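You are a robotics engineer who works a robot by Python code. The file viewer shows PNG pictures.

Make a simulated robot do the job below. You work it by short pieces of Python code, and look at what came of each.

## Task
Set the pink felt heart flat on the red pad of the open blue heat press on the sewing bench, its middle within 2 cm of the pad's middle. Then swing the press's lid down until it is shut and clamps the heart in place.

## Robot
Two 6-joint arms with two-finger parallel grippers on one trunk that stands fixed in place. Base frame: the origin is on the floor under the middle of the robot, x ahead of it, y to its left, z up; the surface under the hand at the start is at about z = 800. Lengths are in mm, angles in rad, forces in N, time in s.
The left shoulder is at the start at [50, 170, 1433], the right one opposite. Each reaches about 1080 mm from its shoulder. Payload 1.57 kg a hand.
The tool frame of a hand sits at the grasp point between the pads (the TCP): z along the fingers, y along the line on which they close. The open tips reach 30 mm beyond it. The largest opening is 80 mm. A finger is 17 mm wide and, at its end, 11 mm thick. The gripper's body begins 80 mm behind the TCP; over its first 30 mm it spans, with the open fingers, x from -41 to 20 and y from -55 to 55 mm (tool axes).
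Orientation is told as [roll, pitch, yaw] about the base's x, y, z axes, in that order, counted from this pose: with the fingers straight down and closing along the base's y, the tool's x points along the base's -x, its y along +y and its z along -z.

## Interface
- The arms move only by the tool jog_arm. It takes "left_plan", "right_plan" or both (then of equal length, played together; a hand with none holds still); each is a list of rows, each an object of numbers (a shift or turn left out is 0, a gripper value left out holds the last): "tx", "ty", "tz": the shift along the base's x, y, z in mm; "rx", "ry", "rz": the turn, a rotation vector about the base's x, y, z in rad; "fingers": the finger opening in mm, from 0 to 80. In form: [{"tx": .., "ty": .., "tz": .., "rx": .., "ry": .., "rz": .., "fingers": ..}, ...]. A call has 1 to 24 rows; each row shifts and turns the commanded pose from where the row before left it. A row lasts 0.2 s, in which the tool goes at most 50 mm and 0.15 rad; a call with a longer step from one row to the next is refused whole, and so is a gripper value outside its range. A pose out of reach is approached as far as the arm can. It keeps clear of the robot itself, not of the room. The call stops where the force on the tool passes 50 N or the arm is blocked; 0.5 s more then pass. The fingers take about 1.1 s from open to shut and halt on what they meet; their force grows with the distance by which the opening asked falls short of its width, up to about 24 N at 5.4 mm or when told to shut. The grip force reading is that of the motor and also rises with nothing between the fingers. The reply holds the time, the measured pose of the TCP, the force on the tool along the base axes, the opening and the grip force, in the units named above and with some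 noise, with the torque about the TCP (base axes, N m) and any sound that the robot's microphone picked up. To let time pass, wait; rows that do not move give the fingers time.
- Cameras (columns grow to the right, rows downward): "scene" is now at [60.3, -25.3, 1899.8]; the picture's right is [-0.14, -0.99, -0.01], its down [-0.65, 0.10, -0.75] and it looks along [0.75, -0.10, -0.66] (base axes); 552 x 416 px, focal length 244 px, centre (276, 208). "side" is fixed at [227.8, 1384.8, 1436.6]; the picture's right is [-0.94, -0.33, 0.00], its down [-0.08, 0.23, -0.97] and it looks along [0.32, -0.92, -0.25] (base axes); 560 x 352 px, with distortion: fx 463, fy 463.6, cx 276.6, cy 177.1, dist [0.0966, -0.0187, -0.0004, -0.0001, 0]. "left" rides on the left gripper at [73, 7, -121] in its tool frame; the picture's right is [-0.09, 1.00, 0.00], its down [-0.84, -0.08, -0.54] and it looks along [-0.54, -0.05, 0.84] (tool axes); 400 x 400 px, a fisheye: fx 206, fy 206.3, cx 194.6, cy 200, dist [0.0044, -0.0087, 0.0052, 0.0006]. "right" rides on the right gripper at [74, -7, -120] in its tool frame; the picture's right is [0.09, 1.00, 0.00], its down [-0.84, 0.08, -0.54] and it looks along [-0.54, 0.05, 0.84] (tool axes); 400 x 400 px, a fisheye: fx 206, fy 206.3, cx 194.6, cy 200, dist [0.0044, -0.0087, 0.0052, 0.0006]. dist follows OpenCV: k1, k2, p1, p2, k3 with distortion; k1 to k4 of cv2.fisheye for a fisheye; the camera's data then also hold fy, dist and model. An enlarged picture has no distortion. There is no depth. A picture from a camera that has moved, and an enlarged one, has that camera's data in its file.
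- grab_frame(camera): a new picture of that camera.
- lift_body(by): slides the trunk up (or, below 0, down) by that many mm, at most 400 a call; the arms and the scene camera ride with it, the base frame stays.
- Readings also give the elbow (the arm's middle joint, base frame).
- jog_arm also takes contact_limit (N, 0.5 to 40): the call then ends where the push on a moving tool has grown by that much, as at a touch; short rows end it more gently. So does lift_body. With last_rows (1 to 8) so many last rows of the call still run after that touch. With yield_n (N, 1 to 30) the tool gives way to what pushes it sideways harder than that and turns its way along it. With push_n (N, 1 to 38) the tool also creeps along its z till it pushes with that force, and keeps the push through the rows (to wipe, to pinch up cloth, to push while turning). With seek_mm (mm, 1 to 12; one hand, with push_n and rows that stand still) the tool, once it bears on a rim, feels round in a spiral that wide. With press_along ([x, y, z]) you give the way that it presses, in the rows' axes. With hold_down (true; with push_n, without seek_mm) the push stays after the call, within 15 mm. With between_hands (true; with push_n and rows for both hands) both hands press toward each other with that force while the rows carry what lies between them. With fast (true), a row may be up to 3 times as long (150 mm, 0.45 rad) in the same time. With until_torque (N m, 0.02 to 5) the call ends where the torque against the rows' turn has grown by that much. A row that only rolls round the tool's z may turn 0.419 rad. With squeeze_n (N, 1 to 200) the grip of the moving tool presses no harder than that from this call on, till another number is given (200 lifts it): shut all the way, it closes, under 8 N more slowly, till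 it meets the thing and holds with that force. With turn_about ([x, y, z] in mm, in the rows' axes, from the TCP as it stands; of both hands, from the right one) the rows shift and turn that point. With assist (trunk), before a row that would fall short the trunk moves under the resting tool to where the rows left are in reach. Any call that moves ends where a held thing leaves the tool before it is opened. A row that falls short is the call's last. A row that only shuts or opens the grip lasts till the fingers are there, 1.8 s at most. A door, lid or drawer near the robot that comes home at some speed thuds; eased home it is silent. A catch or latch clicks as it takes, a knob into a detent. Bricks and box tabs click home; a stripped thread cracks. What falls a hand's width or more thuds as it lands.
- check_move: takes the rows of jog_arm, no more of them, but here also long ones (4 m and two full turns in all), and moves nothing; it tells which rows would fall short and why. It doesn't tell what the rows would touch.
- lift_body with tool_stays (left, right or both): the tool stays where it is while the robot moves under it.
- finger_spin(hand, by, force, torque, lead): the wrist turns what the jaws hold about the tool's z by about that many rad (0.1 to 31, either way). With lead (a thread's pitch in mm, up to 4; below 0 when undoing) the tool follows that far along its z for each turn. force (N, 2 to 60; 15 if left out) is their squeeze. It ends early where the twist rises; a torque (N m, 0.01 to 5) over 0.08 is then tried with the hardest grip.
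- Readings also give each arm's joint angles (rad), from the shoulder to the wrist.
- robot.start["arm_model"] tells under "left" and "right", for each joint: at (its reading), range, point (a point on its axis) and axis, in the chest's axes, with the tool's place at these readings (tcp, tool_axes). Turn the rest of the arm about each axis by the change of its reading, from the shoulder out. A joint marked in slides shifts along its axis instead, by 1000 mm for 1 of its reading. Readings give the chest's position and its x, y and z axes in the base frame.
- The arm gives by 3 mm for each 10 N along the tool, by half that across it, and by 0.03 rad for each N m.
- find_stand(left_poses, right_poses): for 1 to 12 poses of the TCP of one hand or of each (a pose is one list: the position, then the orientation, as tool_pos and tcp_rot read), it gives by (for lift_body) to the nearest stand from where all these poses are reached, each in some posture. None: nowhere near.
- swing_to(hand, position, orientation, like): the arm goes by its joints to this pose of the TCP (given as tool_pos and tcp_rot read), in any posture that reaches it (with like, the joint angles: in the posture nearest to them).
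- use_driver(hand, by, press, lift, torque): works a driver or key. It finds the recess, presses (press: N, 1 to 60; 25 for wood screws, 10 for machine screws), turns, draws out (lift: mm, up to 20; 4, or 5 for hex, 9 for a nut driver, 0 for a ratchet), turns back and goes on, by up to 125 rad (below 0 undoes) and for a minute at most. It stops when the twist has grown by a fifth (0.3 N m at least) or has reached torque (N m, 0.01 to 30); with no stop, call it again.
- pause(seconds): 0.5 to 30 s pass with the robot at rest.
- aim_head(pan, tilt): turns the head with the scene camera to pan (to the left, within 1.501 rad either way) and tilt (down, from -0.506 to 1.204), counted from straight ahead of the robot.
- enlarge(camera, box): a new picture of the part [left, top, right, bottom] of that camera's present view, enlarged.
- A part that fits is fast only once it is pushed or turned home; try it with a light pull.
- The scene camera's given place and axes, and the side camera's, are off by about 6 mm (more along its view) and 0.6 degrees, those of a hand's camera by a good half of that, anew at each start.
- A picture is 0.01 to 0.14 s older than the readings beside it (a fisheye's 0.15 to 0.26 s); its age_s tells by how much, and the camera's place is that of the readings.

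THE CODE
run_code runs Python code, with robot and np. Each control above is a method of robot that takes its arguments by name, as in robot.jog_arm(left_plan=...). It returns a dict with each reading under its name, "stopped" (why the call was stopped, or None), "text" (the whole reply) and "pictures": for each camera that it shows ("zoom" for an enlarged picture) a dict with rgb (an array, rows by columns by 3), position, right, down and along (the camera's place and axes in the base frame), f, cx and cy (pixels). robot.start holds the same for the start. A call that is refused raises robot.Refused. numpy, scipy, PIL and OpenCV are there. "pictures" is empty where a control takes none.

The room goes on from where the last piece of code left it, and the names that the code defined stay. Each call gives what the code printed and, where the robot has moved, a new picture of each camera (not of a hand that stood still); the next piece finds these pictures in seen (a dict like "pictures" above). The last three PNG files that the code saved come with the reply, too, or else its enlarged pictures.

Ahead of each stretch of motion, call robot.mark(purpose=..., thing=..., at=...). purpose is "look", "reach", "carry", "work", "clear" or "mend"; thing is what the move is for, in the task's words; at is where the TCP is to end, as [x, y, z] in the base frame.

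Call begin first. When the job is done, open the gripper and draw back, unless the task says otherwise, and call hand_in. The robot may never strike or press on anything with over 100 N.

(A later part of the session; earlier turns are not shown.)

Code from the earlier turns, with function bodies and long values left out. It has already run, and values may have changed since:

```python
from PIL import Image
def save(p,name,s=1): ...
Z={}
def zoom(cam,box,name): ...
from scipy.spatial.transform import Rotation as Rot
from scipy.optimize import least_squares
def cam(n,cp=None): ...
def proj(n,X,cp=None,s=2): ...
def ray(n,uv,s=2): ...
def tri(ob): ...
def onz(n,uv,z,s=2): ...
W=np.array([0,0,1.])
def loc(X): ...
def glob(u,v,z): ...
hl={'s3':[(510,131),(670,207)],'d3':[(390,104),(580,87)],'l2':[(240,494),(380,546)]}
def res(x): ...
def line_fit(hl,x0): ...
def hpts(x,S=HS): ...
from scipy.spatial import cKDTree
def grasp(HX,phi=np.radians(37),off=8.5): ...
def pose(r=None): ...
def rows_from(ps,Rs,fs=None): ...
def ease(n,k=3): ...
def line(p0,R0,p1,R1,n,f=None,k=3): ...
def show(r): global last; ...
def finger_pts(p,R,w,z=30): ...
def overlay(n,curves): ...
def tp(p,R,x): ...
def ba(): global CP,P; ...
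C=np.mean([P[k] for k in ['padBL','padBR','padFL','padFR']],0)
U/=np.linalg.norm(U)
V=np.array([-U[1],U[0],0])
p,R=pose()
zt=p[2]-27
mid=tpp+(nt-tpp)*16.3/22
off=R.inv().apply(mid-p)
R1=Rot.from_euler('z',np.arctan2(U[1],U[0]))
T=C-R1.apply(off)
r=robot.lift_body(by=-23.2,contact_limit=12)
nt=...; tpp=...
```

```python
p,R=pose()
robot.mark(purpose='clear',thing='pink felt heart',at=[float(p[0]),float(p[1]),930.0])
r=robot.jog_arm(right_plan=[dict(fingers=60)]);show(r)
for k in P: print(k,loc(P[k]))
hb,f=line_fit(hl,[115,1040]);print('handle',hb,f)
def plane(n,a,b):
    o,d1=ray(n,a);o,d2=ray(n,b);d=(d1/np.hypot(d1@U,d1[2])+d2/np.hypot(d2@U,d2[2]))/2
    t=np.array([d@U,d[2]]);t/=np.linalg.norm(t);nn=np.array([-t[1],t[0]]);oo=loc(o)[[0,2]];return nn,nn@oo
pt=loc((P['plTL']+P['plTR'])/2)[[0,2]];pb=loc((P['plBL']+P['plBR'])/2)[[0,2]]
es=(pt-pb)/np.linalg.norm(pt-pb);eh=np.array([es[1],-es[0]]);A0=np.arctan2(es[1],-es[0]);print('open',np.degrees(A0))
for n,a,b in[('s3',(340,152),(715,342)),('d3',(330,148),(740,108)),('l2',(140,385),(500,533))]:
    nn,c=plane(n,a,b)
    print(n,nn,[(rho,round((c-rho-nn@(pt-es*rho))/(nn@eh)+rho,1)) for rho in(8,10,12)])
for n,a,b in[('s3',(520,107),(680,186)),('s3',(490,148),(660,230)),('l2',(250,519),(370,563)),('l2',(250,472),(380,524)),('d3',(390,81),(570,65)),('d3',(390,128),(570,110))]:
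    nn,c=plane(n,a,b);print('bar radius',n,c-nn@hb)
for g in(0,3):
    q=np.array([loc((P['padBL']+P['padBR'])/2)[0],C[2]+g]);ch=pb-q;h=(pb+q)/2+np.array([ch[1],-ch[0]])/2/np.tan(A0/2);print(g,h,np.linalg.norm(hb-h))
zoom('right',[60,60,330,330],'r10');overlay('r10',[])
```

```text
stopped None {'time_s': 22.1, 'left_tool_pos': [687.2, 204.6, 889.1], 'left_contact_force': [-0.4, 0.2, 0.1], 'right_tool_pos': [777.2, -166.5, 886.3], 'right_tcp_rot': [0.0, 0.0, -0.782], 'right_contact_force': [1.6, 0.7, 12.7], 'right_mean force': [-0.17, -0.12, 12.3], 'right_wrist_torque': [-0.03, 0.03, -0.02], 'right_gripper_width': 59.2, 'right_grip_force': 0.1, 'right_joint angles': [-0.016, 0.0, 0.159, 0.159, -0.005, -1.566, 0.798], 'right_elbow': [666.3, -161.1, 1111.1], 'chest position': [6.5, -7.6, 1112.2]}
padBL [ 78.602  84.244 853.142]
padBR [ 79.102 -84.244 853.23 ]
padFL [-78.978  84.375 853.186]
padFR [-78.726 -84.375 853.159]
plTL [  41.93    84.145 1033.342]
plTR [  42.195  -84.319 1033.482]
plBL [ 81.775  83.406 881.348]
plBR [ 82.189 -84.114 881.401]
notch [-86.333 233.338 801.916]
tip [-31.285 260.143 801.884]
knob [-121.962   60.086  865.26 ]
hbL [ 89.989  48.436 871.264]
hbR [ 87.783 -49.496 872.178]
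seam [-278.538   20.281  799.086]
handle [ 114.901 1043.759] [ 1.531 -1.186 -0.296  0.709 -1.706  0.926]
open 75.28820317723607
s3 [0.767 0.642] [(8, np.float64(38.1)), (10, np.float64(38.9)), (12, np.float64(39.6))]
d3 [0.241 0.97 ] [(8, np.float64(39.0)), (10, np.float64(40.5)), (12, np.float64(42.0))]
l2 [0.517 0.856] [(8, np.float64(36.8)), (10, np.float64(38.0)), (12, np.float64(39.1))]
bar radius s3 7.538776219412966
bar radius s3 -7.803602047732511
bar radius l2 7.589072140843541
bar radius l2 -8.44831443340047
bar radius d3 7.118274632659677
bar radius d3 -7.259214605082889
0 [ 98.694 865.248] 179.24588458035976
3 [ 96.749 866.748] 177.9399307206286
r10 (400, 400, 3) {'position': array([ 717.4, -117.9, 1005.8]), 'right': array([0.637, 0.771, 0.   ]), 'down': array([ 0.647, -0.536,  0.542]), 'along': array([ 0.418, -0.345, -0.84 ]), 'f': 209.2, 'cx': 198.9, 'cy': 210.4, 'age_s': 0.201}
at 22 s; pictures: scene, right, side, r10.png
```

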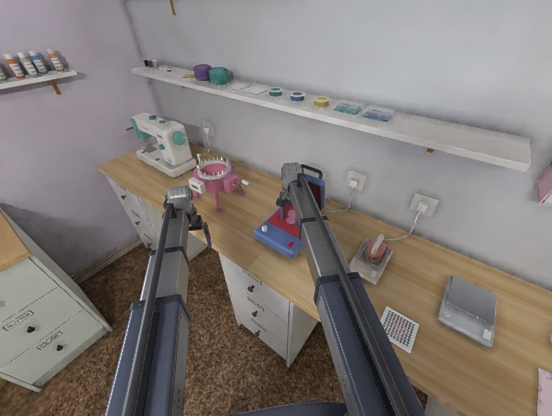

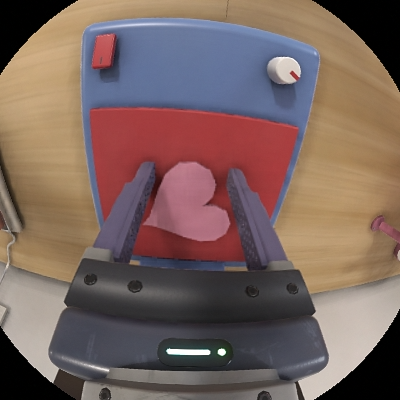

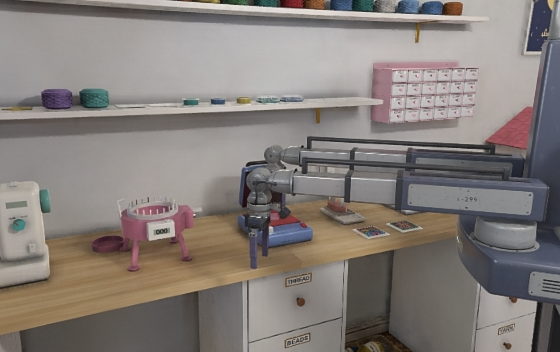

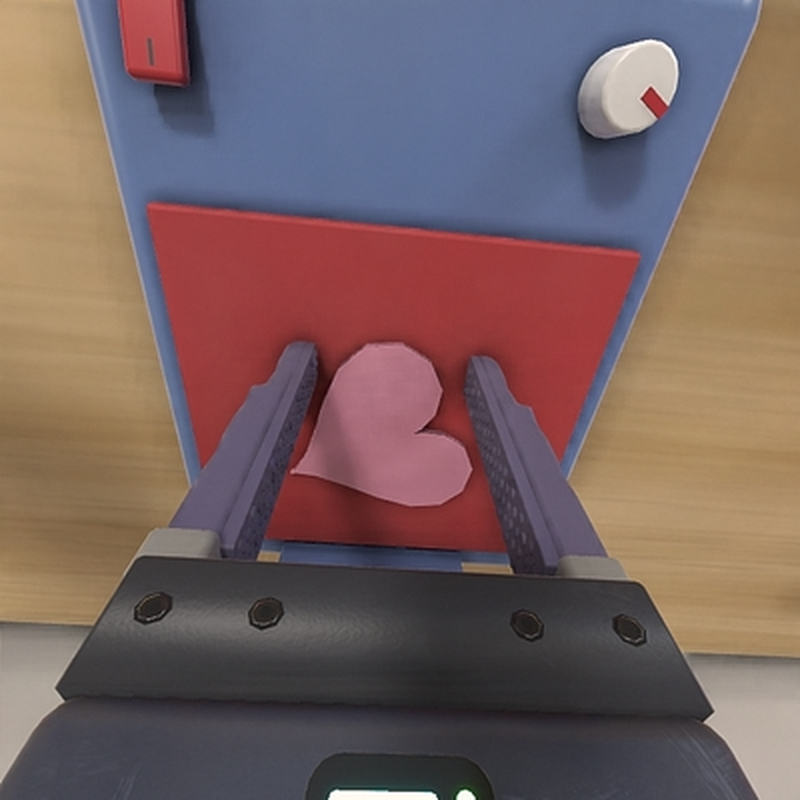

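```python
DZ=1.2
HG=np.array([97.0,866.6+DZ]);BAR=hb+[0,DZ];PT=pt+[0,DZ]
B=np.array([U,V,W]).T;D=np.diag([-1,1,-1.])
def boxpts(lo,hi,st=4):
    g=[np.linspace(a,b,max(2,int((b-a)/st)+1)) for a,b in zip(lo,hi)];X=np.stack(np.meshgrid(*g,indexing='ij'),-1).reshape(-1,3)
    return X[(np.isclose(X,lo)|np.isclose(X,hi)).any(1)]
BODY=np.vstack([boxpts([-41,-55,-125],[22,55,-80],6),boxpts([-36,-36,-255],[36,36,-125],8),boxpts([52,-28,-152],[100,14,-105],6)])
def fing(w):
    f=np.vstack([boxpts([-8.5,w/2,0],[8.5,w/2+12,30],3),boxpts([-8.5,w/2,-80],[8.5,w/2+17,0],3)]);return np.vstack([f,f*[1,-1,1]])
def sdbox(q,lo,hi):
    d=np.maximum(np.array(lo)-q,q-np.array(hi));return np.linalg.norm(np.maximum(d,0),axis=1)+np.minimum(d.max(1),0)
def sdseg(q,a,b):
    a=np.array(a,float);b=np.array(b,float);t=np.clip((q-a)@(b-a)/((b-a)@(b-a)),0,1);return np.linalg.norm(q-a-t[:,None]*(b-a),axis=1)
def rot2(a): return np.array([[np.cos(a),-np.sin(a)],[np.sin(a),np.cos(a)]])
def clear(p,R,w,c=0):
    out=[]
    for X in(fing(w),BODY):
        q=loc(p+X@(R.as_matrix()@D).T);uz=(q[:,[0,2]]-HG)@rot2(-c).T+HG-PT;l=np.c_[uz@es,q[:,1],uz@eh]
        out+=[sdbox(l,[-158,-86,0],[1,86,40]).min(),min(sdseg(l,[-8.4,s*47,39],[-8.4,s*47,73]).min() for s in(-1,1))-7.7,sdseg(l,[-8.4,-47,73],[-8.4,47,73]).min()-7.7]
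    return np.round(out+[sdbox(q,[112,-999,1240],[300,999,1300]).min()],1)
def Rab(al,be):
    z=np.array([np.cos(be)*np.sin(al),np.sin(be),-np.cos(be)*np.cos(al)]);y=-np.array([np.cos(al),0,np.sin(al)]);x=np.cross(y,z)
    return Rot.from_matrix(B@np.c_[x,y,z]@D)
def zax(R): return R.apply([0,0,-1.])
dG=10;L=220+dG;Zw=1148
def gpose(u,v,z,al):
    be=np.arccos(np.clip((Zw-z)/L/np.cos(al),-1,1));R=Rab(al,be);return glob(u,v,z)-dG*zax(R),R,be
for al in(5,10,15,20,25,30):
  for v in(0,6):
    p,R,be=gpose(BAR[0],v,BAR[1],np.radians(al));print(al,v,round(np.degrees(be)),clear(p,R,30),clear(p,R,15.4))
for c in range(0,80,8):
    b=HG+rot2(np.radians(c))@(BAR-HG);p,R,be=gpose(b[0],3,b[1],np.radians(15));print(c,b,round(np.degrees(be)),clear(p,R,15.4,np.radians(c)))
```

```text
5 0 63 [ 1.   7.   7.2 17.8 40.3 40.3 41.2] [ 8.2  5.9 -0.1 17.8 40.3 40.3 41.2]
5 6 63 [ 1.   9.7  7.2 17.2 35.  35.  41.2] [ 8.2  8.5 -0.1 17.2 35.  35.  41.2]
10 0 63 [ 0.9  6.2  7.2 15.4 40.4 40.4 38.5] [ 8.2  5.7 -0.1 15.4 40.4 40.4 38.5]
10 6 63 [ 0.9  8.9  7.2 14.8 35.1 35.1 38.5] [ 8.2  8.4 -0.1 14.8 35.1 35.1 38.5]
15 0 62 [ 1.   5.4  7.2 13.1 40.5 40.6 36.3] [ 8.3  5.4 -0.1 13.1 40.5 40.6 36.3]
15 6 62 [ 1.   8.2  7.2 12.5 35.3 35.4 36.3] [ 8.3  8.2 -0.1 12.5 35.3 35.4 36.3]
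20 0 62 [ 0.1  3.5  7.2  9.6 39.6 40.9 38.4] [ 7.4  4.2 -0.1  9.6 39.6 40.9 38.4]
20 6 62 [ 0.1  6.4  7.2  8.9 34.3 35.8 38.4] [ 7.4  7.  -0.1  8.9 34.3 35.8 38.4]
25 0 60 [-1.   1.8  7.2  6.4 38.5 41.4 46.5] [ 6.2  2.9 -0.1  6.4 38.5 41.4 46.5]
25 6 60 [-1.   4.8  7.2  5.6 33.3 36.4 46.5] [ 6.2  5.9 -0.1  5.6 33.3 36.4 46.5]
30 0 59 [-2.1  0.5  7.2  3.7 37.5 42.1 59.1] [ 4.7  2.  -0.1  3.7 37.5 42.1 59.1]
30 6 59 [-2.1  3.5  7.2  2.8 32.4 37.2 59.1] [ 4.7  5.  -0.1  2.8 32.4 37.2 59.1]
0 [ 114.901 1044.959] 62 [ 8.3  6.8 -0.1 12.5 37.9 38.  36.3]
8 [  90.071 1045.727] 63 [ 8.2  7.6 -0.1 17.2 37.9 37.9 45.2]
16 [  65.376 1043.031] 62 [ 8.6  8.8 -0.1 23.1 38.2 38.2 63.7]
24 [  41.296 1036.924] 60 [ 8.1 10.4 -0.1 30.7 39.1 39.1 86. ]
32 [  18.301 1027.526] 57 [  6.9  12.4  -0.1  39.7  40.5  40.5 109.7]
40 [  -3.163 1015.018] 53 [  5.9  15.   -0.1  50.1  42.9  42.9 133.5]
48 [-22.677 999.646] 48 [  5.3  15.8  -0.1  61.8  46.3  46.3 156.3]
56 [-39.862 981.707] 42 [  5.   16.7  -0.1  73.5  51.2  51.2 177.5]
64 [-54.383 961.551] 33 [  5.2  18.3  -0.1  88.4  58.2  58.2 196.8]
72 [-65.957 939.57 ] 20 [  6.7  21.5  -0.1 105.3  69.2  69.2 213.7]
at 22 s; pictures: none, as the robot has not moved
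```

```python
r=robot.lift_body(by=44);show(r)
from scipy.interpolate import PchipInterpolator as PC
dG=12;L=232.
p0,R0=pose();Zw=(p0[2]+r['left_tool_pos'][2]-2.3)/2+220;print(Zw)
AL=np.radians(12);VG=5
def pose_uvT(u,v,T,al,tw=0):
    al=min(al,T);be=np.arccos(np.clip(np.cos(T)/np.cos(al),-1,1));R=Rab(al,be)*Rot.from_euler('z',tw)
    return glob(u,v,Zw-L*np.cos(T))-dG*zax(R),R
def Tz(z): return np.arccos(np.clip((Zw-z)/L,-1,1))
q0=loc(p0);zpre=BAR[1]+32;upre=BAR[0]+1-32*np.tan(AL)
fu=PC([0,.25,.55,.72,.92,1],[q0[0],-42,-30,15,95,upre]);fT=PC([0,.1,.55,.75,.85,1],[0,.13,1.1,Tz(1086),Tz(1087),Tz(zpre)]);ft=PC([0,.6,.8,1],[-np.pi/2,-.2,0,0])
def path(s): return pose_uvT(float(fu(s)),q0[1]+(VG-q0[1])*s,float(fT(s)),AL*min(1,s/.7)**2,float(ft(s)))
def resample(path,n,k=3,lin=40,ang=.13):
    ss=np.linspace(0,1,301);Q=[path(s) for s in ss]
    m=np.r_[0,np.cumsum([np.hypot(np.linalg.norm(b[0]-a[0])/lin,(b[1]*a[1].inv()).magnitude()/ang) for a,b in zip(Q,Q[1:])])]
    return [path(s) for s in np.interp(ease(n,k)*m[-1],m,ss)]
Q=resample(path,22,2);Q[0]=(p0,R0)
rows=rows_from([q[0] for q in Q],[q[1] for q in Q],[27]*23)
for q,row in zip(Q[1:],rows): print(loc(q[0]).round(0),clear(*q,27),round(np.linalg.norm([row[k] for k in('tx','ty','tz')])),round(np.linalg.norm([row[k] for k in('rx','ry','rz')]),3))
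print(robot.check_move(right_plan=rows)['text'])
def arc(c,du=0):
    b=HG+rot2(c)@(BAR-HG);return pose_uvT(b[0]+du,VG*(1-c/1.3),Tz(b[1]),AL+np.radians(5)*c/1.3)
Q2=[Q[0],Q[5],Q[10],Q[15],Q[22]]+[arc(np.radians(c)) for c in range(0,80,6)]
print(robot.check_move(right_plan=rows_from([q[0] for q in Q2],[q[1] for q in Q2]))['text'])
zoom('right',[60,60,330,330],'r11');overlay('r11',[])
```

```text
stopped None {'time_s': 23.1, 'left_tool_pos': [687.8, 203.3, 932.5], 'left_contact_force': [-0.2, 0.4, -0.2], 'right_tool_pos': [775.2, -165.7, 931.3], 'right_tcp_rot': [-0.002, 0.001, -0.783], 'right_contact_force': [0.4, 0.2, 0.2], 'right_wrist_torque': [0.01, 0.0, -0.02], 'right_gripper_width': 59.8, 'right_grip_force': 0.0, 'right_joint angles': [-0.016, 0.0, 0.159, 0.159, -0.005, -1.566, 0.798], 'right_elbow': [667.0, -163.3, 1157.2], 'chest position': [7.2, -7.2, 1156.2]}
1150.75
[-31.   1. 931.] [ 67.1  99.7 132.4  28.9  61.6  94.4 118.7] 2 0.059
[-34.   1. 931.] [ 67.1  99.3 132.4  26.3  59.   91.8 118.9] 3 0.123
[-37.   0. 932.] [ 66.9  98.8 132.2  24.3  56.9  89.8 119.5] 3 0.123
[-39.  -0. 934.] [ 66.5  98.2 131.8  22.7  55.4  88.3 120.5] 3 0.123
[-41.  -1. 937.] [ 65.8  97.2 131.1  21.4  54.3  87.3 121.5] 4 0.123
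[-42.  -2. 942.] [ 64.7  96.  130.   20.5  53.6  86.7 122.6] 5 0.122
[-42.  -2. 948.] [ 63.1  94.6 128.5  19.7  53.   86.1 123.6] 6 0.122
[-42.  -3. 956.] [ 60.9  93.  126.8  18.9  52.   85.3 124.4] 8 0.121
[-42.  -4. 966.] [ 58.5  91.5 125.   18.3  50.9  84.3 125.1] 10 0.119
[-41.  -5. 977.] [ 56.6  89.7 123.2  19.   50.9  83.3 125.6] 11 0.118
[-40.  -5. 989.] [ 54.7  87.3 120.9  25.6  53.4  83.7 126.1] 12 0.117
[ -39.   -6. 1002.] [ 52.4  84.8 118.2  32.   58.6  86.1 126.3] 13 0.116
[ -37.   -6. 1016.] [ 49.4  82.5 115.3  35.7  66.3  90.5 126.3] 14 0.115
[ -35.   -7. 1030.] [ 45.7  81.2 111.6  36.9  73.1  96.7 126.1] 14 0.114
[ -32.   -7. 1044.] [ 44.3  80.7 108.1  37.   77.  101.  125.6] 14 0.114
[ -28.   -7. 1057.] [ 41.9  77.4 105.   39.7  76.4 100.5 123.9] 14 0.115
[ -16.   -7. 1070.] [ 34.7  70.7  94.6  45.2  72.   92.1 115.9] 17 0.11
[  -1.   -8. 1081.] [ 33.6  61.3  82.4  49.4  69.7  83.2 102.4] 19 0.107
[  21.   -7. 1089.] [38.4 51.7 65.2 45.7 70.  74.  84.7] 23 0.095
[  57.   -7. 1090.] [31.7 41.4 37.3 43.  64.2 64.2 56.7] 36 0.028
[  95.   -7. 1088.] [21.3 32.5 21.6 40.8 56.9 56.9 38.4] 37 0.012
[ 108.   -6. 1081.] [14.  26.  14.6 33.9 51.5 51.5 37.3] 15 0.034
every row is in reach
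right hand would fall short: row 2, 18 (row 2: the arm can't take that pose from this posture; short by 29.0 mm and 0.401 rad; another posture of the arm reaches the last pose; with assist the robot looks for a place from which the rows are in reach)
r11 (400, 400, 3) {'position': array([ 716.2, -119.7, 1049.5]), 'right': array([0.637, 0.771, 0.001]), 'down': array([ 0.648, -0.536,  0.541]), 'along': array([ 0.418, -0.344, -0.841]), 'f': 209.2, 'cx': 198.9, 'cy': 210.4, 'age_s': 0.203}
at 23 s; pictures: scene, right, left, side, r11.png
```

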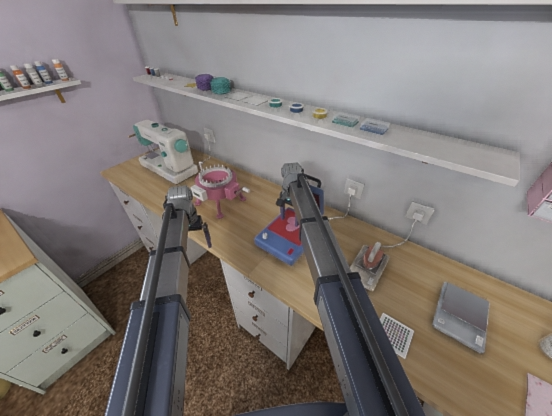

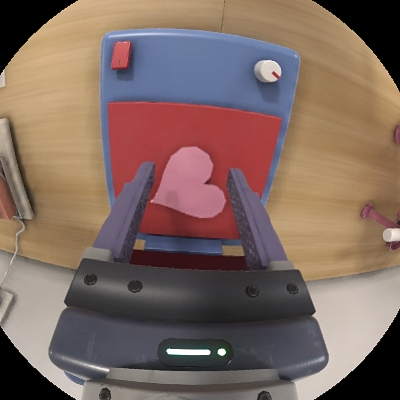

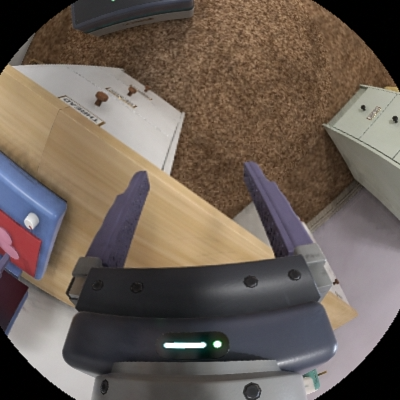

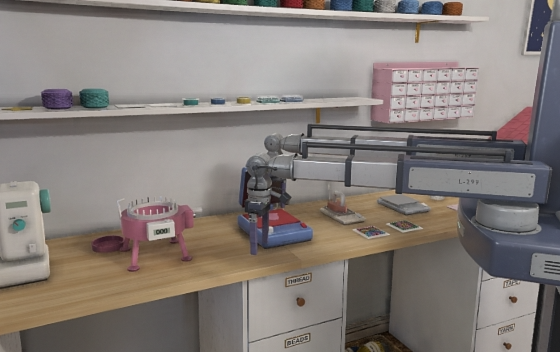

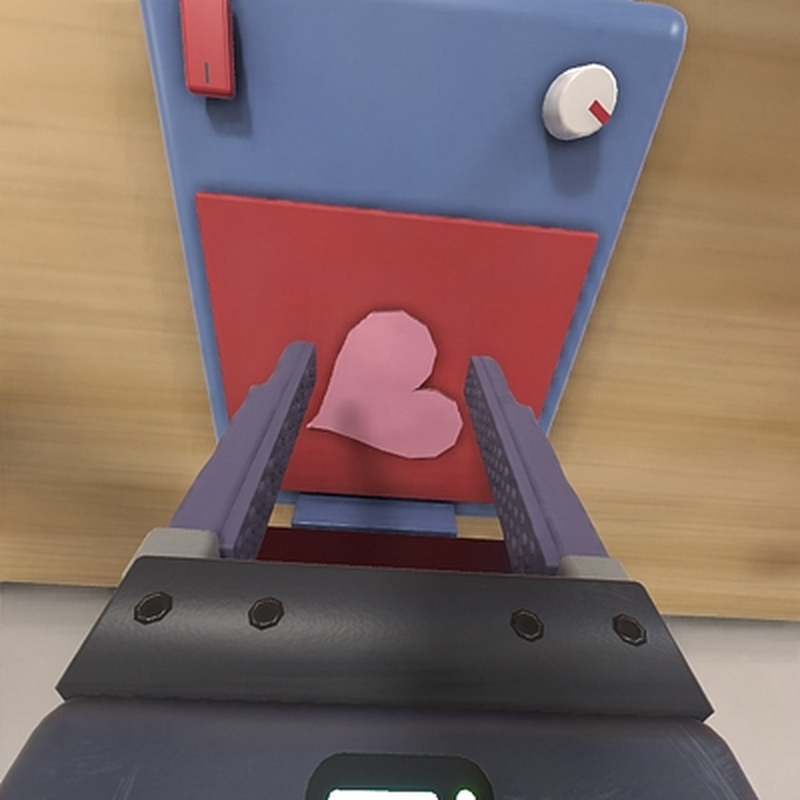

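```python
nt=loc(onz('r11',(413,390),858));tpp=loc(onz('r11',(307,427),858));print(nt,tpp,tpp+(nt-tpp)*17/22,[loc(onz('r11',uv,855)) for uv in[(196,195),(599,236),(300,493),(470,501)]])
pg,Rg=arc(0)
robot.mark(purpose='reach',thing="press's lid",at=[float(x) for x in pg])
r=robot.jog_arm(right_plan=rows);show(r)
p,R=pose();print(loc(p),loc(Q[-1][0]),(R*Q[-1][1].inv()).as_rotvec(),(p-220*zax(R))[2])
zoom('right',[90,70,300,280],'r12')
zoom('side',[228,140,308,190],'d15')
zoom('scene',[282,150,342,200],'s8')
barline=np.array([glob(BAR[0],v,BAR[1]) for v in(-35,35)])
for n in['r12','d15','s8']: overlay(n,[barline]+finger_pts(p,R,r['right_gripper_width']))
```

```text
[  1.58   11.577 858.   ] [ 30.31  -44.717 858.   ] [  8.11   -1.217 858.   ] [array([-80.278, -88.167, 855.   ]), array([-80.509,  84.274, 855.   ]), array([ 83.532, -50.92 , 855.   ]), array([ 81.04 ,  57.774, 855.   ])]
stopped None {'time_s': 28.2, 'left_tool_pos': [688.7, 204.3, 933.1], 'left_contact_force': [-0.6, 0.3, -0.1], 'right_tool_pos': [867.8, -269.6, 1077.9], 'right_tcp_rot': [-0.569, -1.183, 1.32], 'right_contact_force': [0.6, -0.5, 0.3], 'right_wrist_torque': [0.0, -0.01, 0.01], 'right_gripper_width': 26.5, 'right_grip_force': 0.0, 'right_joint angles': [0.337, 0.0, 0.147, 0.147, 1.203, -1.08, -1.618], 'right_elbow': [606.7, -364.6, 1157.0], 'chest position': [8.4, -6.4, 1155.7]}
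[ 109.37    -6.473 1077.9  ] [ 108.288   -6.348 1080.776] [0.003 0.003 0.001] 1147.9849959921094
r12 (400, 400, 3) {'position': array([ 779.7, -375.1, 1050.1]), 'right': array([-0.699,  0.654, -0.289]), 'down': array([-0.363,  0.023,  0.931]), 'along': array([0.616, 0.756, 0.222]), 'f': 302.9, 'cx': 198.9, 'cy': 255.2, 'age_s': 0.21}
d15 (350, 560, 3) {'position': array([ 227.8, 1384.8, 1436.6]), 'right': array([-0.944, -0.329,  0.   ]), 'down': array([-0.081,  0.232, -0.969]), 'along': array([ 0.319, -0.915, -0.246]), 'f': 3244.3, 'cx': 339.9, 'cy': 259.5, 'age_s': 0.139}
s8 (416, 552, 3) {'position': array([  58.9,  -23.5, 1621.6]), 'right': array([-0.143, -0.99 , -0.006]), 'down': array([-0.651,  0.098, -0.753]), 'along': array([ 0.746, -0.104, -0.658]), 'f': 2026.3, 'cx': -23.5, 'cy': 482.6, 'age_s': 0.129}
at 28 s; pictures: scene, right, side, r12.png, d15.png, s8.png
```

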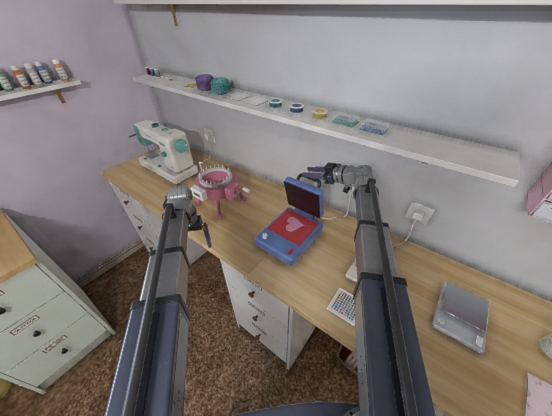

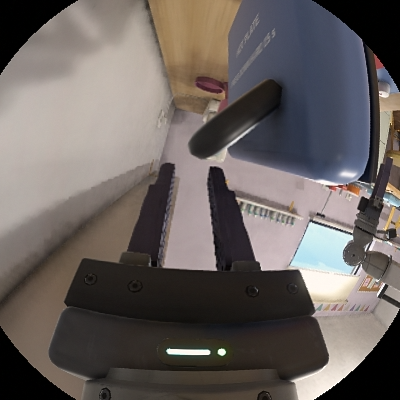

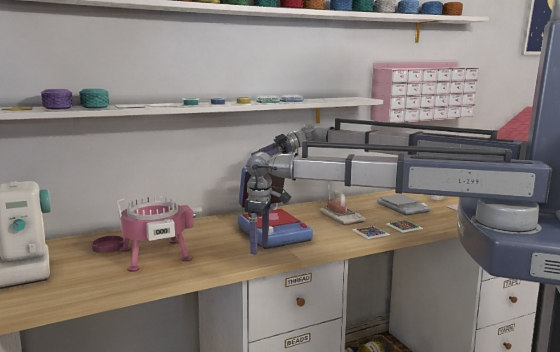

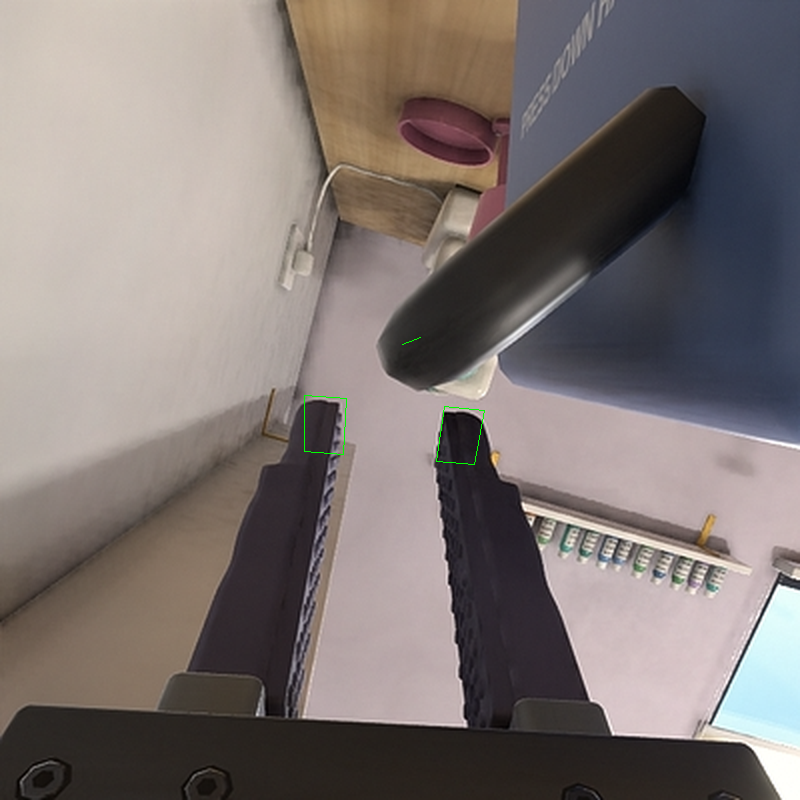

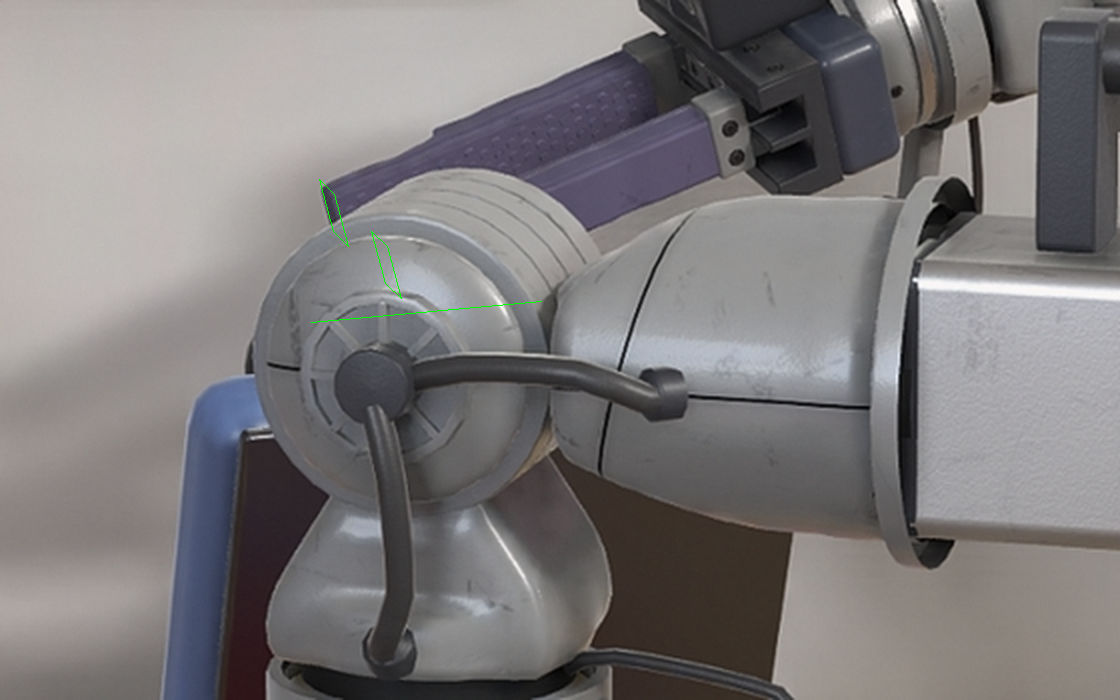

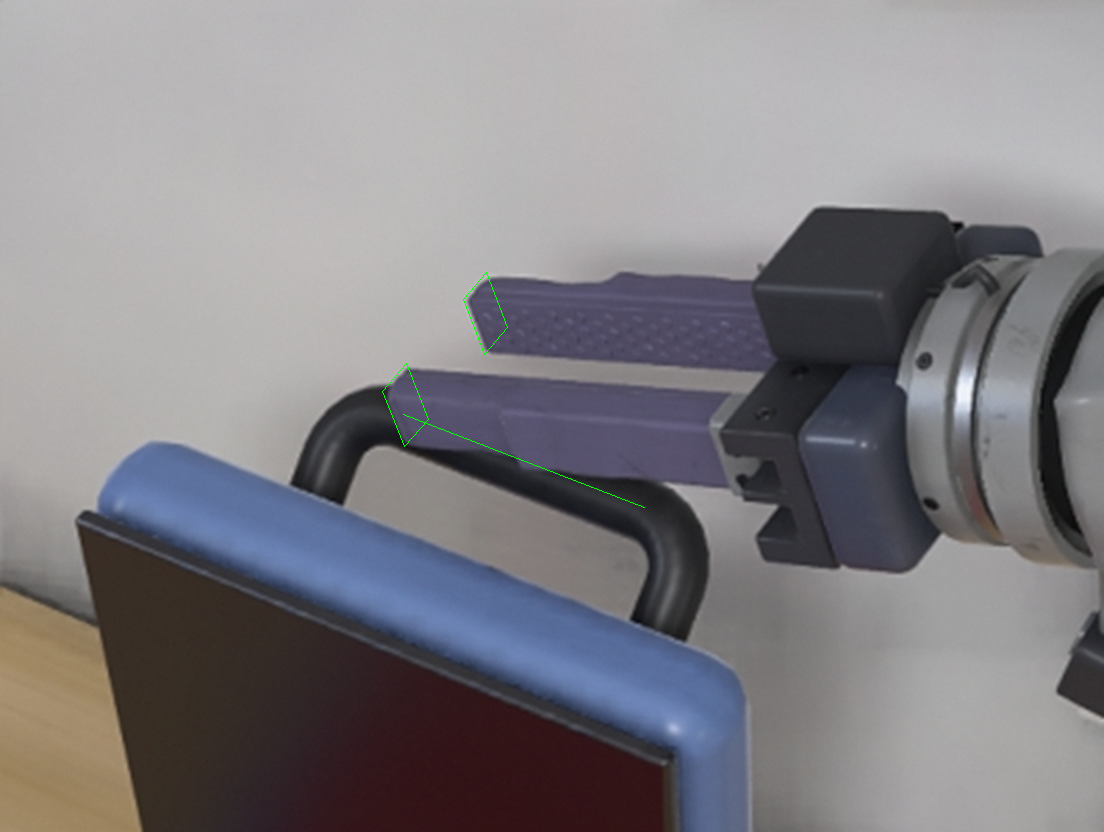

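```python
zoom('right',[215,0,305,100],'r13');Image.fromarray(Z['r13']['rgb']).resize((800,800),Image.LANCZOS).rotate(-50,Image.BICUBIC).save('r13.png')
zoom('scene',[255,200,335,260],'s9');overlay('s9',[np.array([P['padBL'],P['padFR']]),np.array([P['padBR'],P['padFL']]),np.array([glob(20*np.cos(a),20*np.sin(a),857) for a in np.linspace(0,6.29,40)])])
```

```text
r13 (400, 400, 3) {'position': array([ 779.7, -375.1, 1050.1]), 'right': array([-0.699,  0.654, -0.289]), 'down': array([-0.363,  0.023,  0.931]), 'along': array([0.616, 0.756, 0.222]), 'f': 330.8, 'cx': 23.1, 'cy': 574.4, 'age_s': 0.21}
s9 (416, 552, 3) {'position': array([  58.9,  -23.5, 1621.6]), 'right': array([-0.143, -0.99 , -0.006]), 'down': array([-0.651,  0.098, -0.753]), 'along': array([ 0.746, -0.104, -0.658]), 'f': 1680.4, 'cx': 144.9, 'cy': 56.2, 'age_s': 0.129}
at 28 s; pictures: r13.png, s9.png
```

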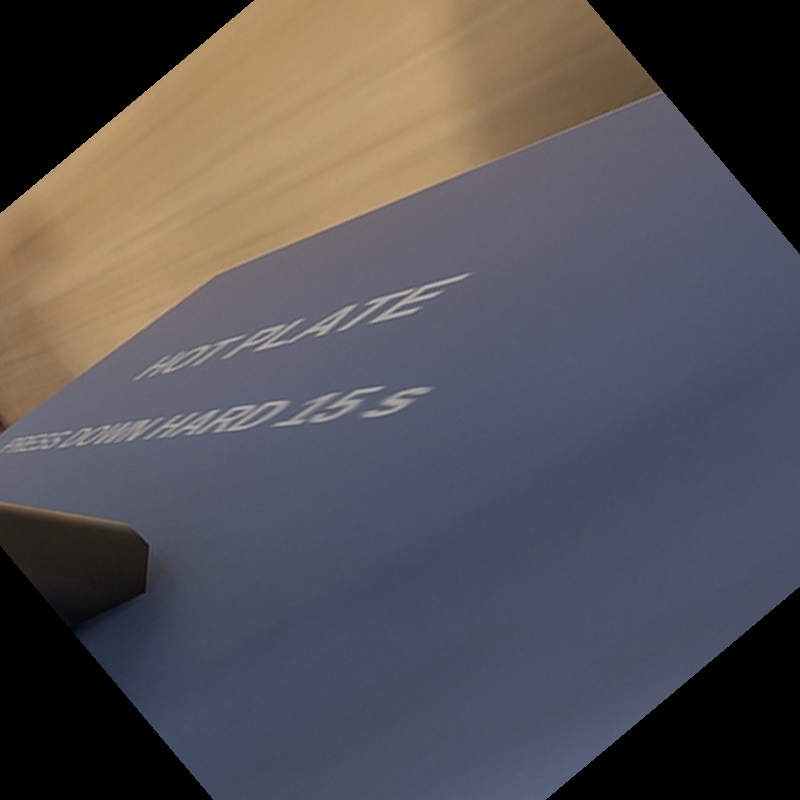

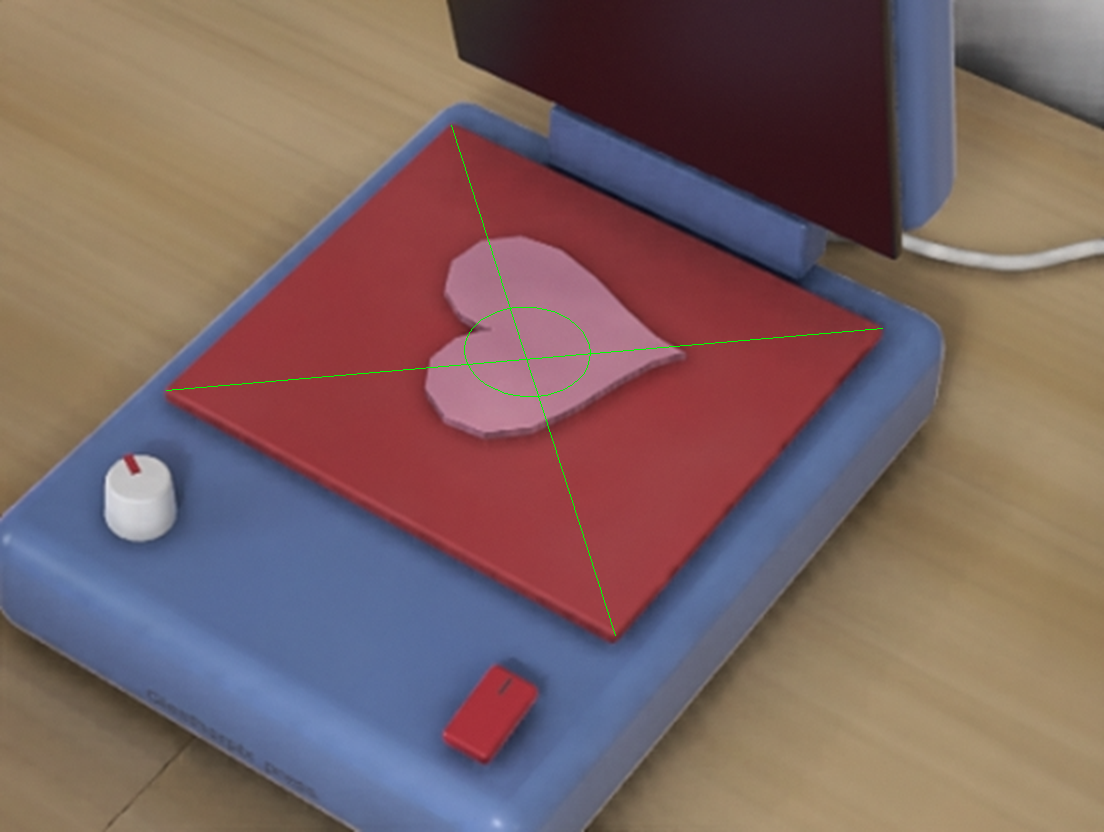

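```python
cur=(Q[-1][0]+1.2*U-2*W,Q[-1][1]);Zw-=2
BAR=BAR+[-1.0,0.5]
g0=loc(cur[0]+dG*zax(cur[1]))
Q=[cur]+[pose_uvT(g0[0]+(BAR[0]+.3-g0[0])*t,VG,Tz(g0[2]+(BAR[1]-g0[2])*t),AL) for t in ease(5,2)[1:]]
rows=rows_from([q[0] for q in Q],[q[1] for q in Q])
Q2=Q+[arc(np.radians(c)) for c in list(range(6,60,6))+[60,63,66,69,71,73,75,76,77,78]]
print(robot.check_move(right_plan=rows_from([q[0] for q in Q2],[q[1] for q in Q2]))['text'])
r=robot.jog_arm(right_plan=rows,contact_limit=6);show(r);cur=Q[-1]
p,R=pose();print(loc(p+dG*zax(R)),BAR)
if r['stopped'] is None:
    r=robot.jog_arm(right_plan=[dict(fingers=0)],squeeze_n=8);show(r)
p,R=pose();print(loc(p+dG*zax(R)),(p-220*zax(R))[2])
zoom('right',[90,70,300,280],'r14')
zoom('scene',[282,150,342,200],'s10')
for n in['r14','s10']: overlay(n,[])
```

```text
every row is in reach
stopped None {'time_s': 30.0, 'left_tool_pos': [688.8, 204.2, 933.1], 'left_contact_force': [0.0, 0.1, -0.6], 'right_tool_pos': [870.9, -271.6, 1050.4], 'right_tcp_rot': [-0.43, -1.057, 1.162], 'right_contact_force': [-0.4, 0.2, -0.8], 'right_wrist_torque': [0.05, -0.01, 0.01], 'right_gripper_width': 26.5, 'right_grip_force': 0.1, 'right_joint angles': [0.319, 0.0, 0.147, 0.147, 1.035, -1.059, -1.529], 'right_elbow': [614.9, -354.4, 1153.3], 'chest position': [8.5, -6.5, 1155.7]}
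[ 114.129    4.981 1045.039] [ 113.901 1045.459]
stopped None {'time_s': 31.4, 'left_tool_pos': [688.8, 204.3, 933.1], 'left_contact_force': [0.5, -0.7, 0.3], 'right_tool_pos': [871.2, -271.8, 1050.5], 'right_tcp_rot': [-0.43, -1.057, 1.162], 'right_contact_force': [2.6, -0.9, 3.2], 'right_mean force': [1.03, -0.11, 1.13], 'right_wrist_torque': [-0.03, -0.07, -0.03], 'right_gripper_width': 16.0, 'right_grip_force': 7.2, 'right_joint angles': [0.319, 0.0, 0.147, 0.147, 1.035, -1.059, -1.529], 'right_elbow': [614.9, -354.4, 1153.3], 'chest position': [8.5, -6.4, 1155.7]}
[ 114.482    5.052 1045.139] 1148.7838557636799
r14 (400, 400, 3) {'position': array([ 775.9, -377.4, 1039.4]), 'right': array([-0.706,  0.65 , -0.282]), 'down': array([-0.268,  0.124,  0.956]), 'along': array([0.656, 0.75 , 0.086]), 'f': 302.9, 'cx': 198.9, 'cy': 255.2, 'age_s': 0.194}
s10 (416, 552, 3) {'position': array([  59.1,  -23.5, 1621.6]), 'right': array([-0.143, -0.99 , -0.006]), 'down': array([-0.651,  0.098, -0.753]), 'along': array([ 0.745, -0.104, -0.658]), 'f': 2026.3, 'cx': -23.5, 'cy': 482.6, 'age_s': 0.113}
at 31 s; pictures: scene, right, side, r14.png, s10.png
```

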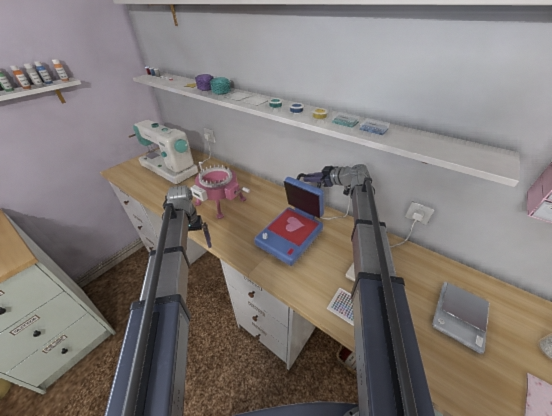

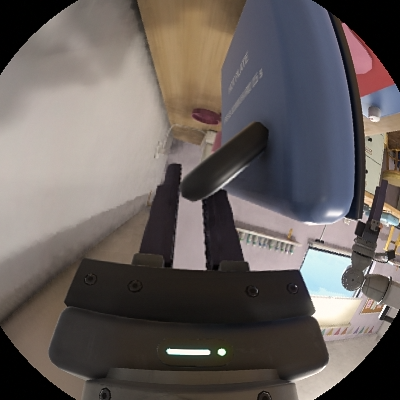

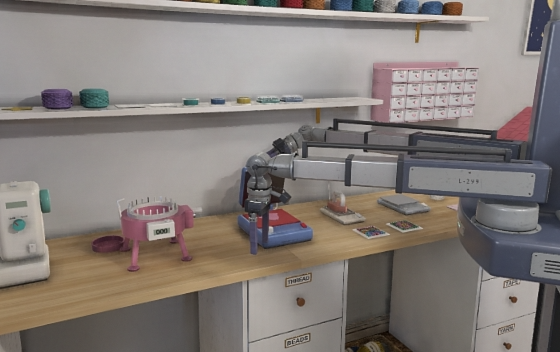

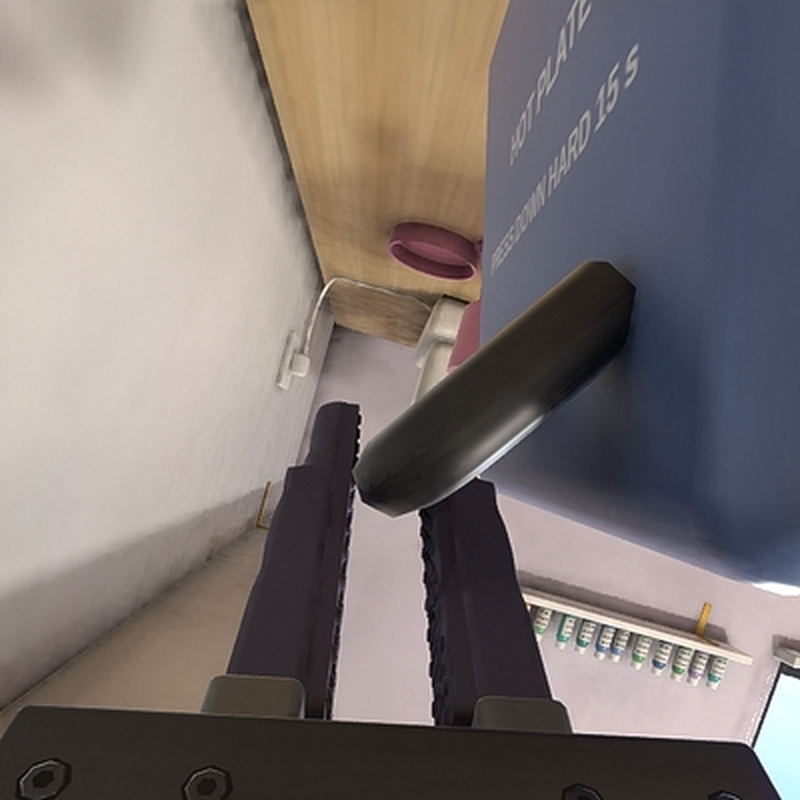

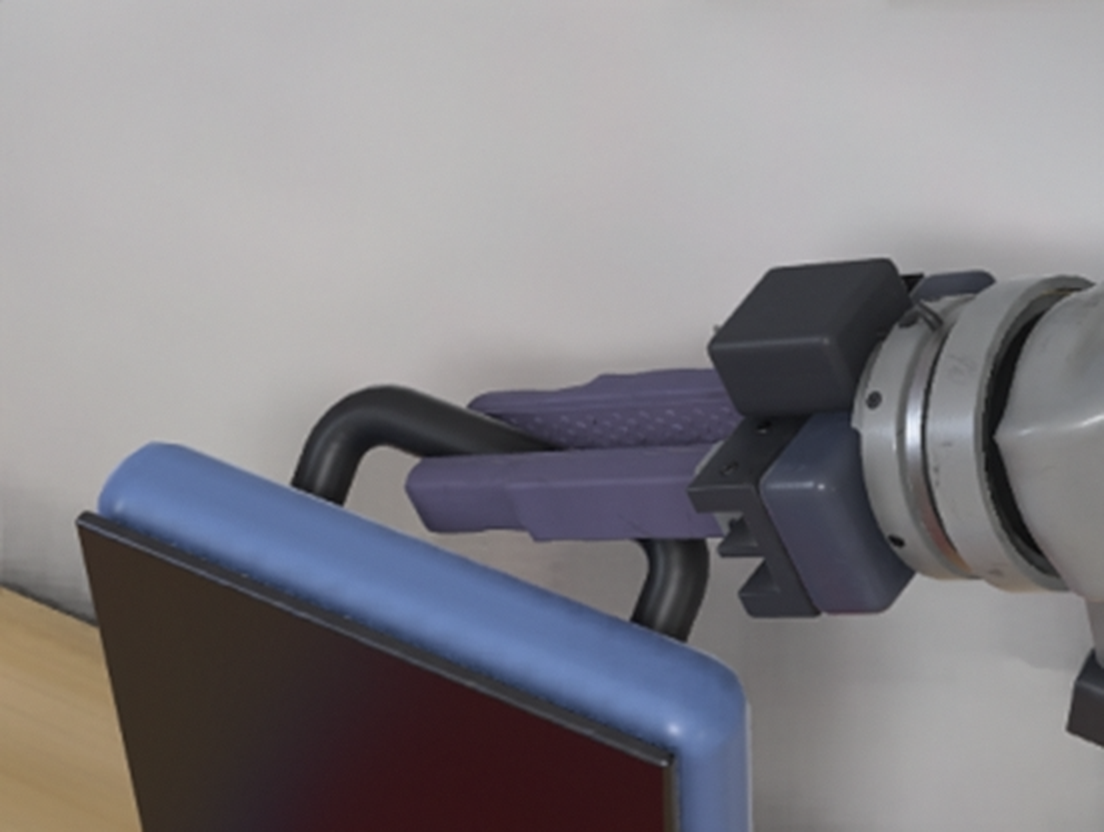

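```python
BAR=BAR+[.3,0]
robot.mark(purpose='work',thing="press's lid",at=[float(x) for x in arc(np.radians(75))[0]])
def swing(c0,c1,n,k=2,**kw):
    global cur
    Q=[cur]+resample(lambda s:arc(np.radians(c0+(c1-c0)*s)),n,k,lin=12,ang=.05)[1:]
    r=robot.jog_arm(right_plan=rows_from([q[0] for q in Q],[q[1] for q in Q]),**kw);show(r);cur=Q[-1]
    p,R=pose();g=loc(p+dG*zax(R));d=g[[0,2]]-HG;d0=BAR-HG
    print('grasp',g,'plan',loc(cur[0]+dG*zax(cur[1])),'turned',np.degrees(np.arctan2(d[1],d[0])-np.arctan2(d0[1],d0[0])),'r',np.linalg.norm(d),np.linalg.norm(d0),'F',np.array(r['right_contact_force'])@B,'M',np.array(r['right_wrist_torque'])@B)
    print(r['text'][r['text'].find('head pan'):]);return r
r=swing(0,32,11)
zoom('right',[90,70,300,280],'r15')
zoom('scene',[250,165,350,255],'s11')
zoom('side',[225,160,325,250],'d16')
def lidcurve(c):
    X=loc(np.array([P[k] for k in['plTL','plTR','plBR','plBL','plTL']]));h=HG-[0,DZ];uz=(X[:,[0,2]]-h)@rot2(np.radians(c)).T+h
    return np.array([glob(a[0],x[1],a[1]) for a,x in zip(uz,X)])
padc=np.array([P[k] for k in['padBL','padBR','padFR','padFL','padBL']])
overlay('r15',[])
for n in['s11','d16']: overlay(n,[lidcurve(32),padc])
```

```text
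stopped None {'time_s': 34.0, 'left_tool_pos': [688.8, 204.3, 933.1], 'left_contact_force': [-0.2, 0.9, -0.4], 'right_tool_pos': [800.8, -202.7, 1035.3], 'right_tcp_rot': [-0.439, -0.96, 1.153], 'right_contact_force': [2.9, 1.4, 1.2], 'right_wrist_torque': [0.12, -0.18, -0.17], 'right_gripper_width': 16.0, 'right_grip_force': 7.1, 'right_joint angles': [0.227, 0.0, 0.103, 0.103, 0.895, -0.972, -1.447], 'right_elbow': [544.0, -283.3, 1155.1], 'chest position': [8.5, -6.3, 1155.7]}
grasp [  16.245    3.544 1029.07 ] plan [  17.442    2.852 1027.579] turned 32.129172037352504 r 180.35925377354948 178.4901380063019 F [1.059 3.041 1.2  ] M [ 0.212 -0.042 -0.17 ]
head pan, tilt: [-0.143, 0.71]
r15 (400, 400, 3) {'position': array([ 705.7, -306.8, 1038.9]), 'right': array([-0.705,  0.634, -0.319]), 'down': array([-0.234,  0.217,  0.948]), 'along': array([ 0.67 ,  0.743, -0.004]), 'f': 302.9, 'cx': 198.9, 'cy': 255.2, 'age_s': 0.2}
s11 (416, 552, 3) {'position': array([  59. ,  -23.3, 1621.6]), 'right': array([-0.143, -0.99 , -0.005]), 'down': array([-0.651,  0.098, -0.753]), 'along': array([ 0.745, -0.104, -0.658]), 'f': 1125.7, 'cx': 165.1, 'cy': 198.8, 'age_s': 0.118}
d16 (350, 560, 3) {'position': array([ 227.8, 1384.8, 1436.6]), 'right': array([-0.944, -0.329,  0.   ]), 'down': array([-0.081,  0.232, -0.969]), 'along': array([ 0.319, -0.915, -0.246]), 'f': 1806.6, 'cx': 286.1, 'cy': 66.4, 'age_s': 0.129}
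at 34 s; pictures: scene, right, side, r15.png, s11.png, d16.png
```

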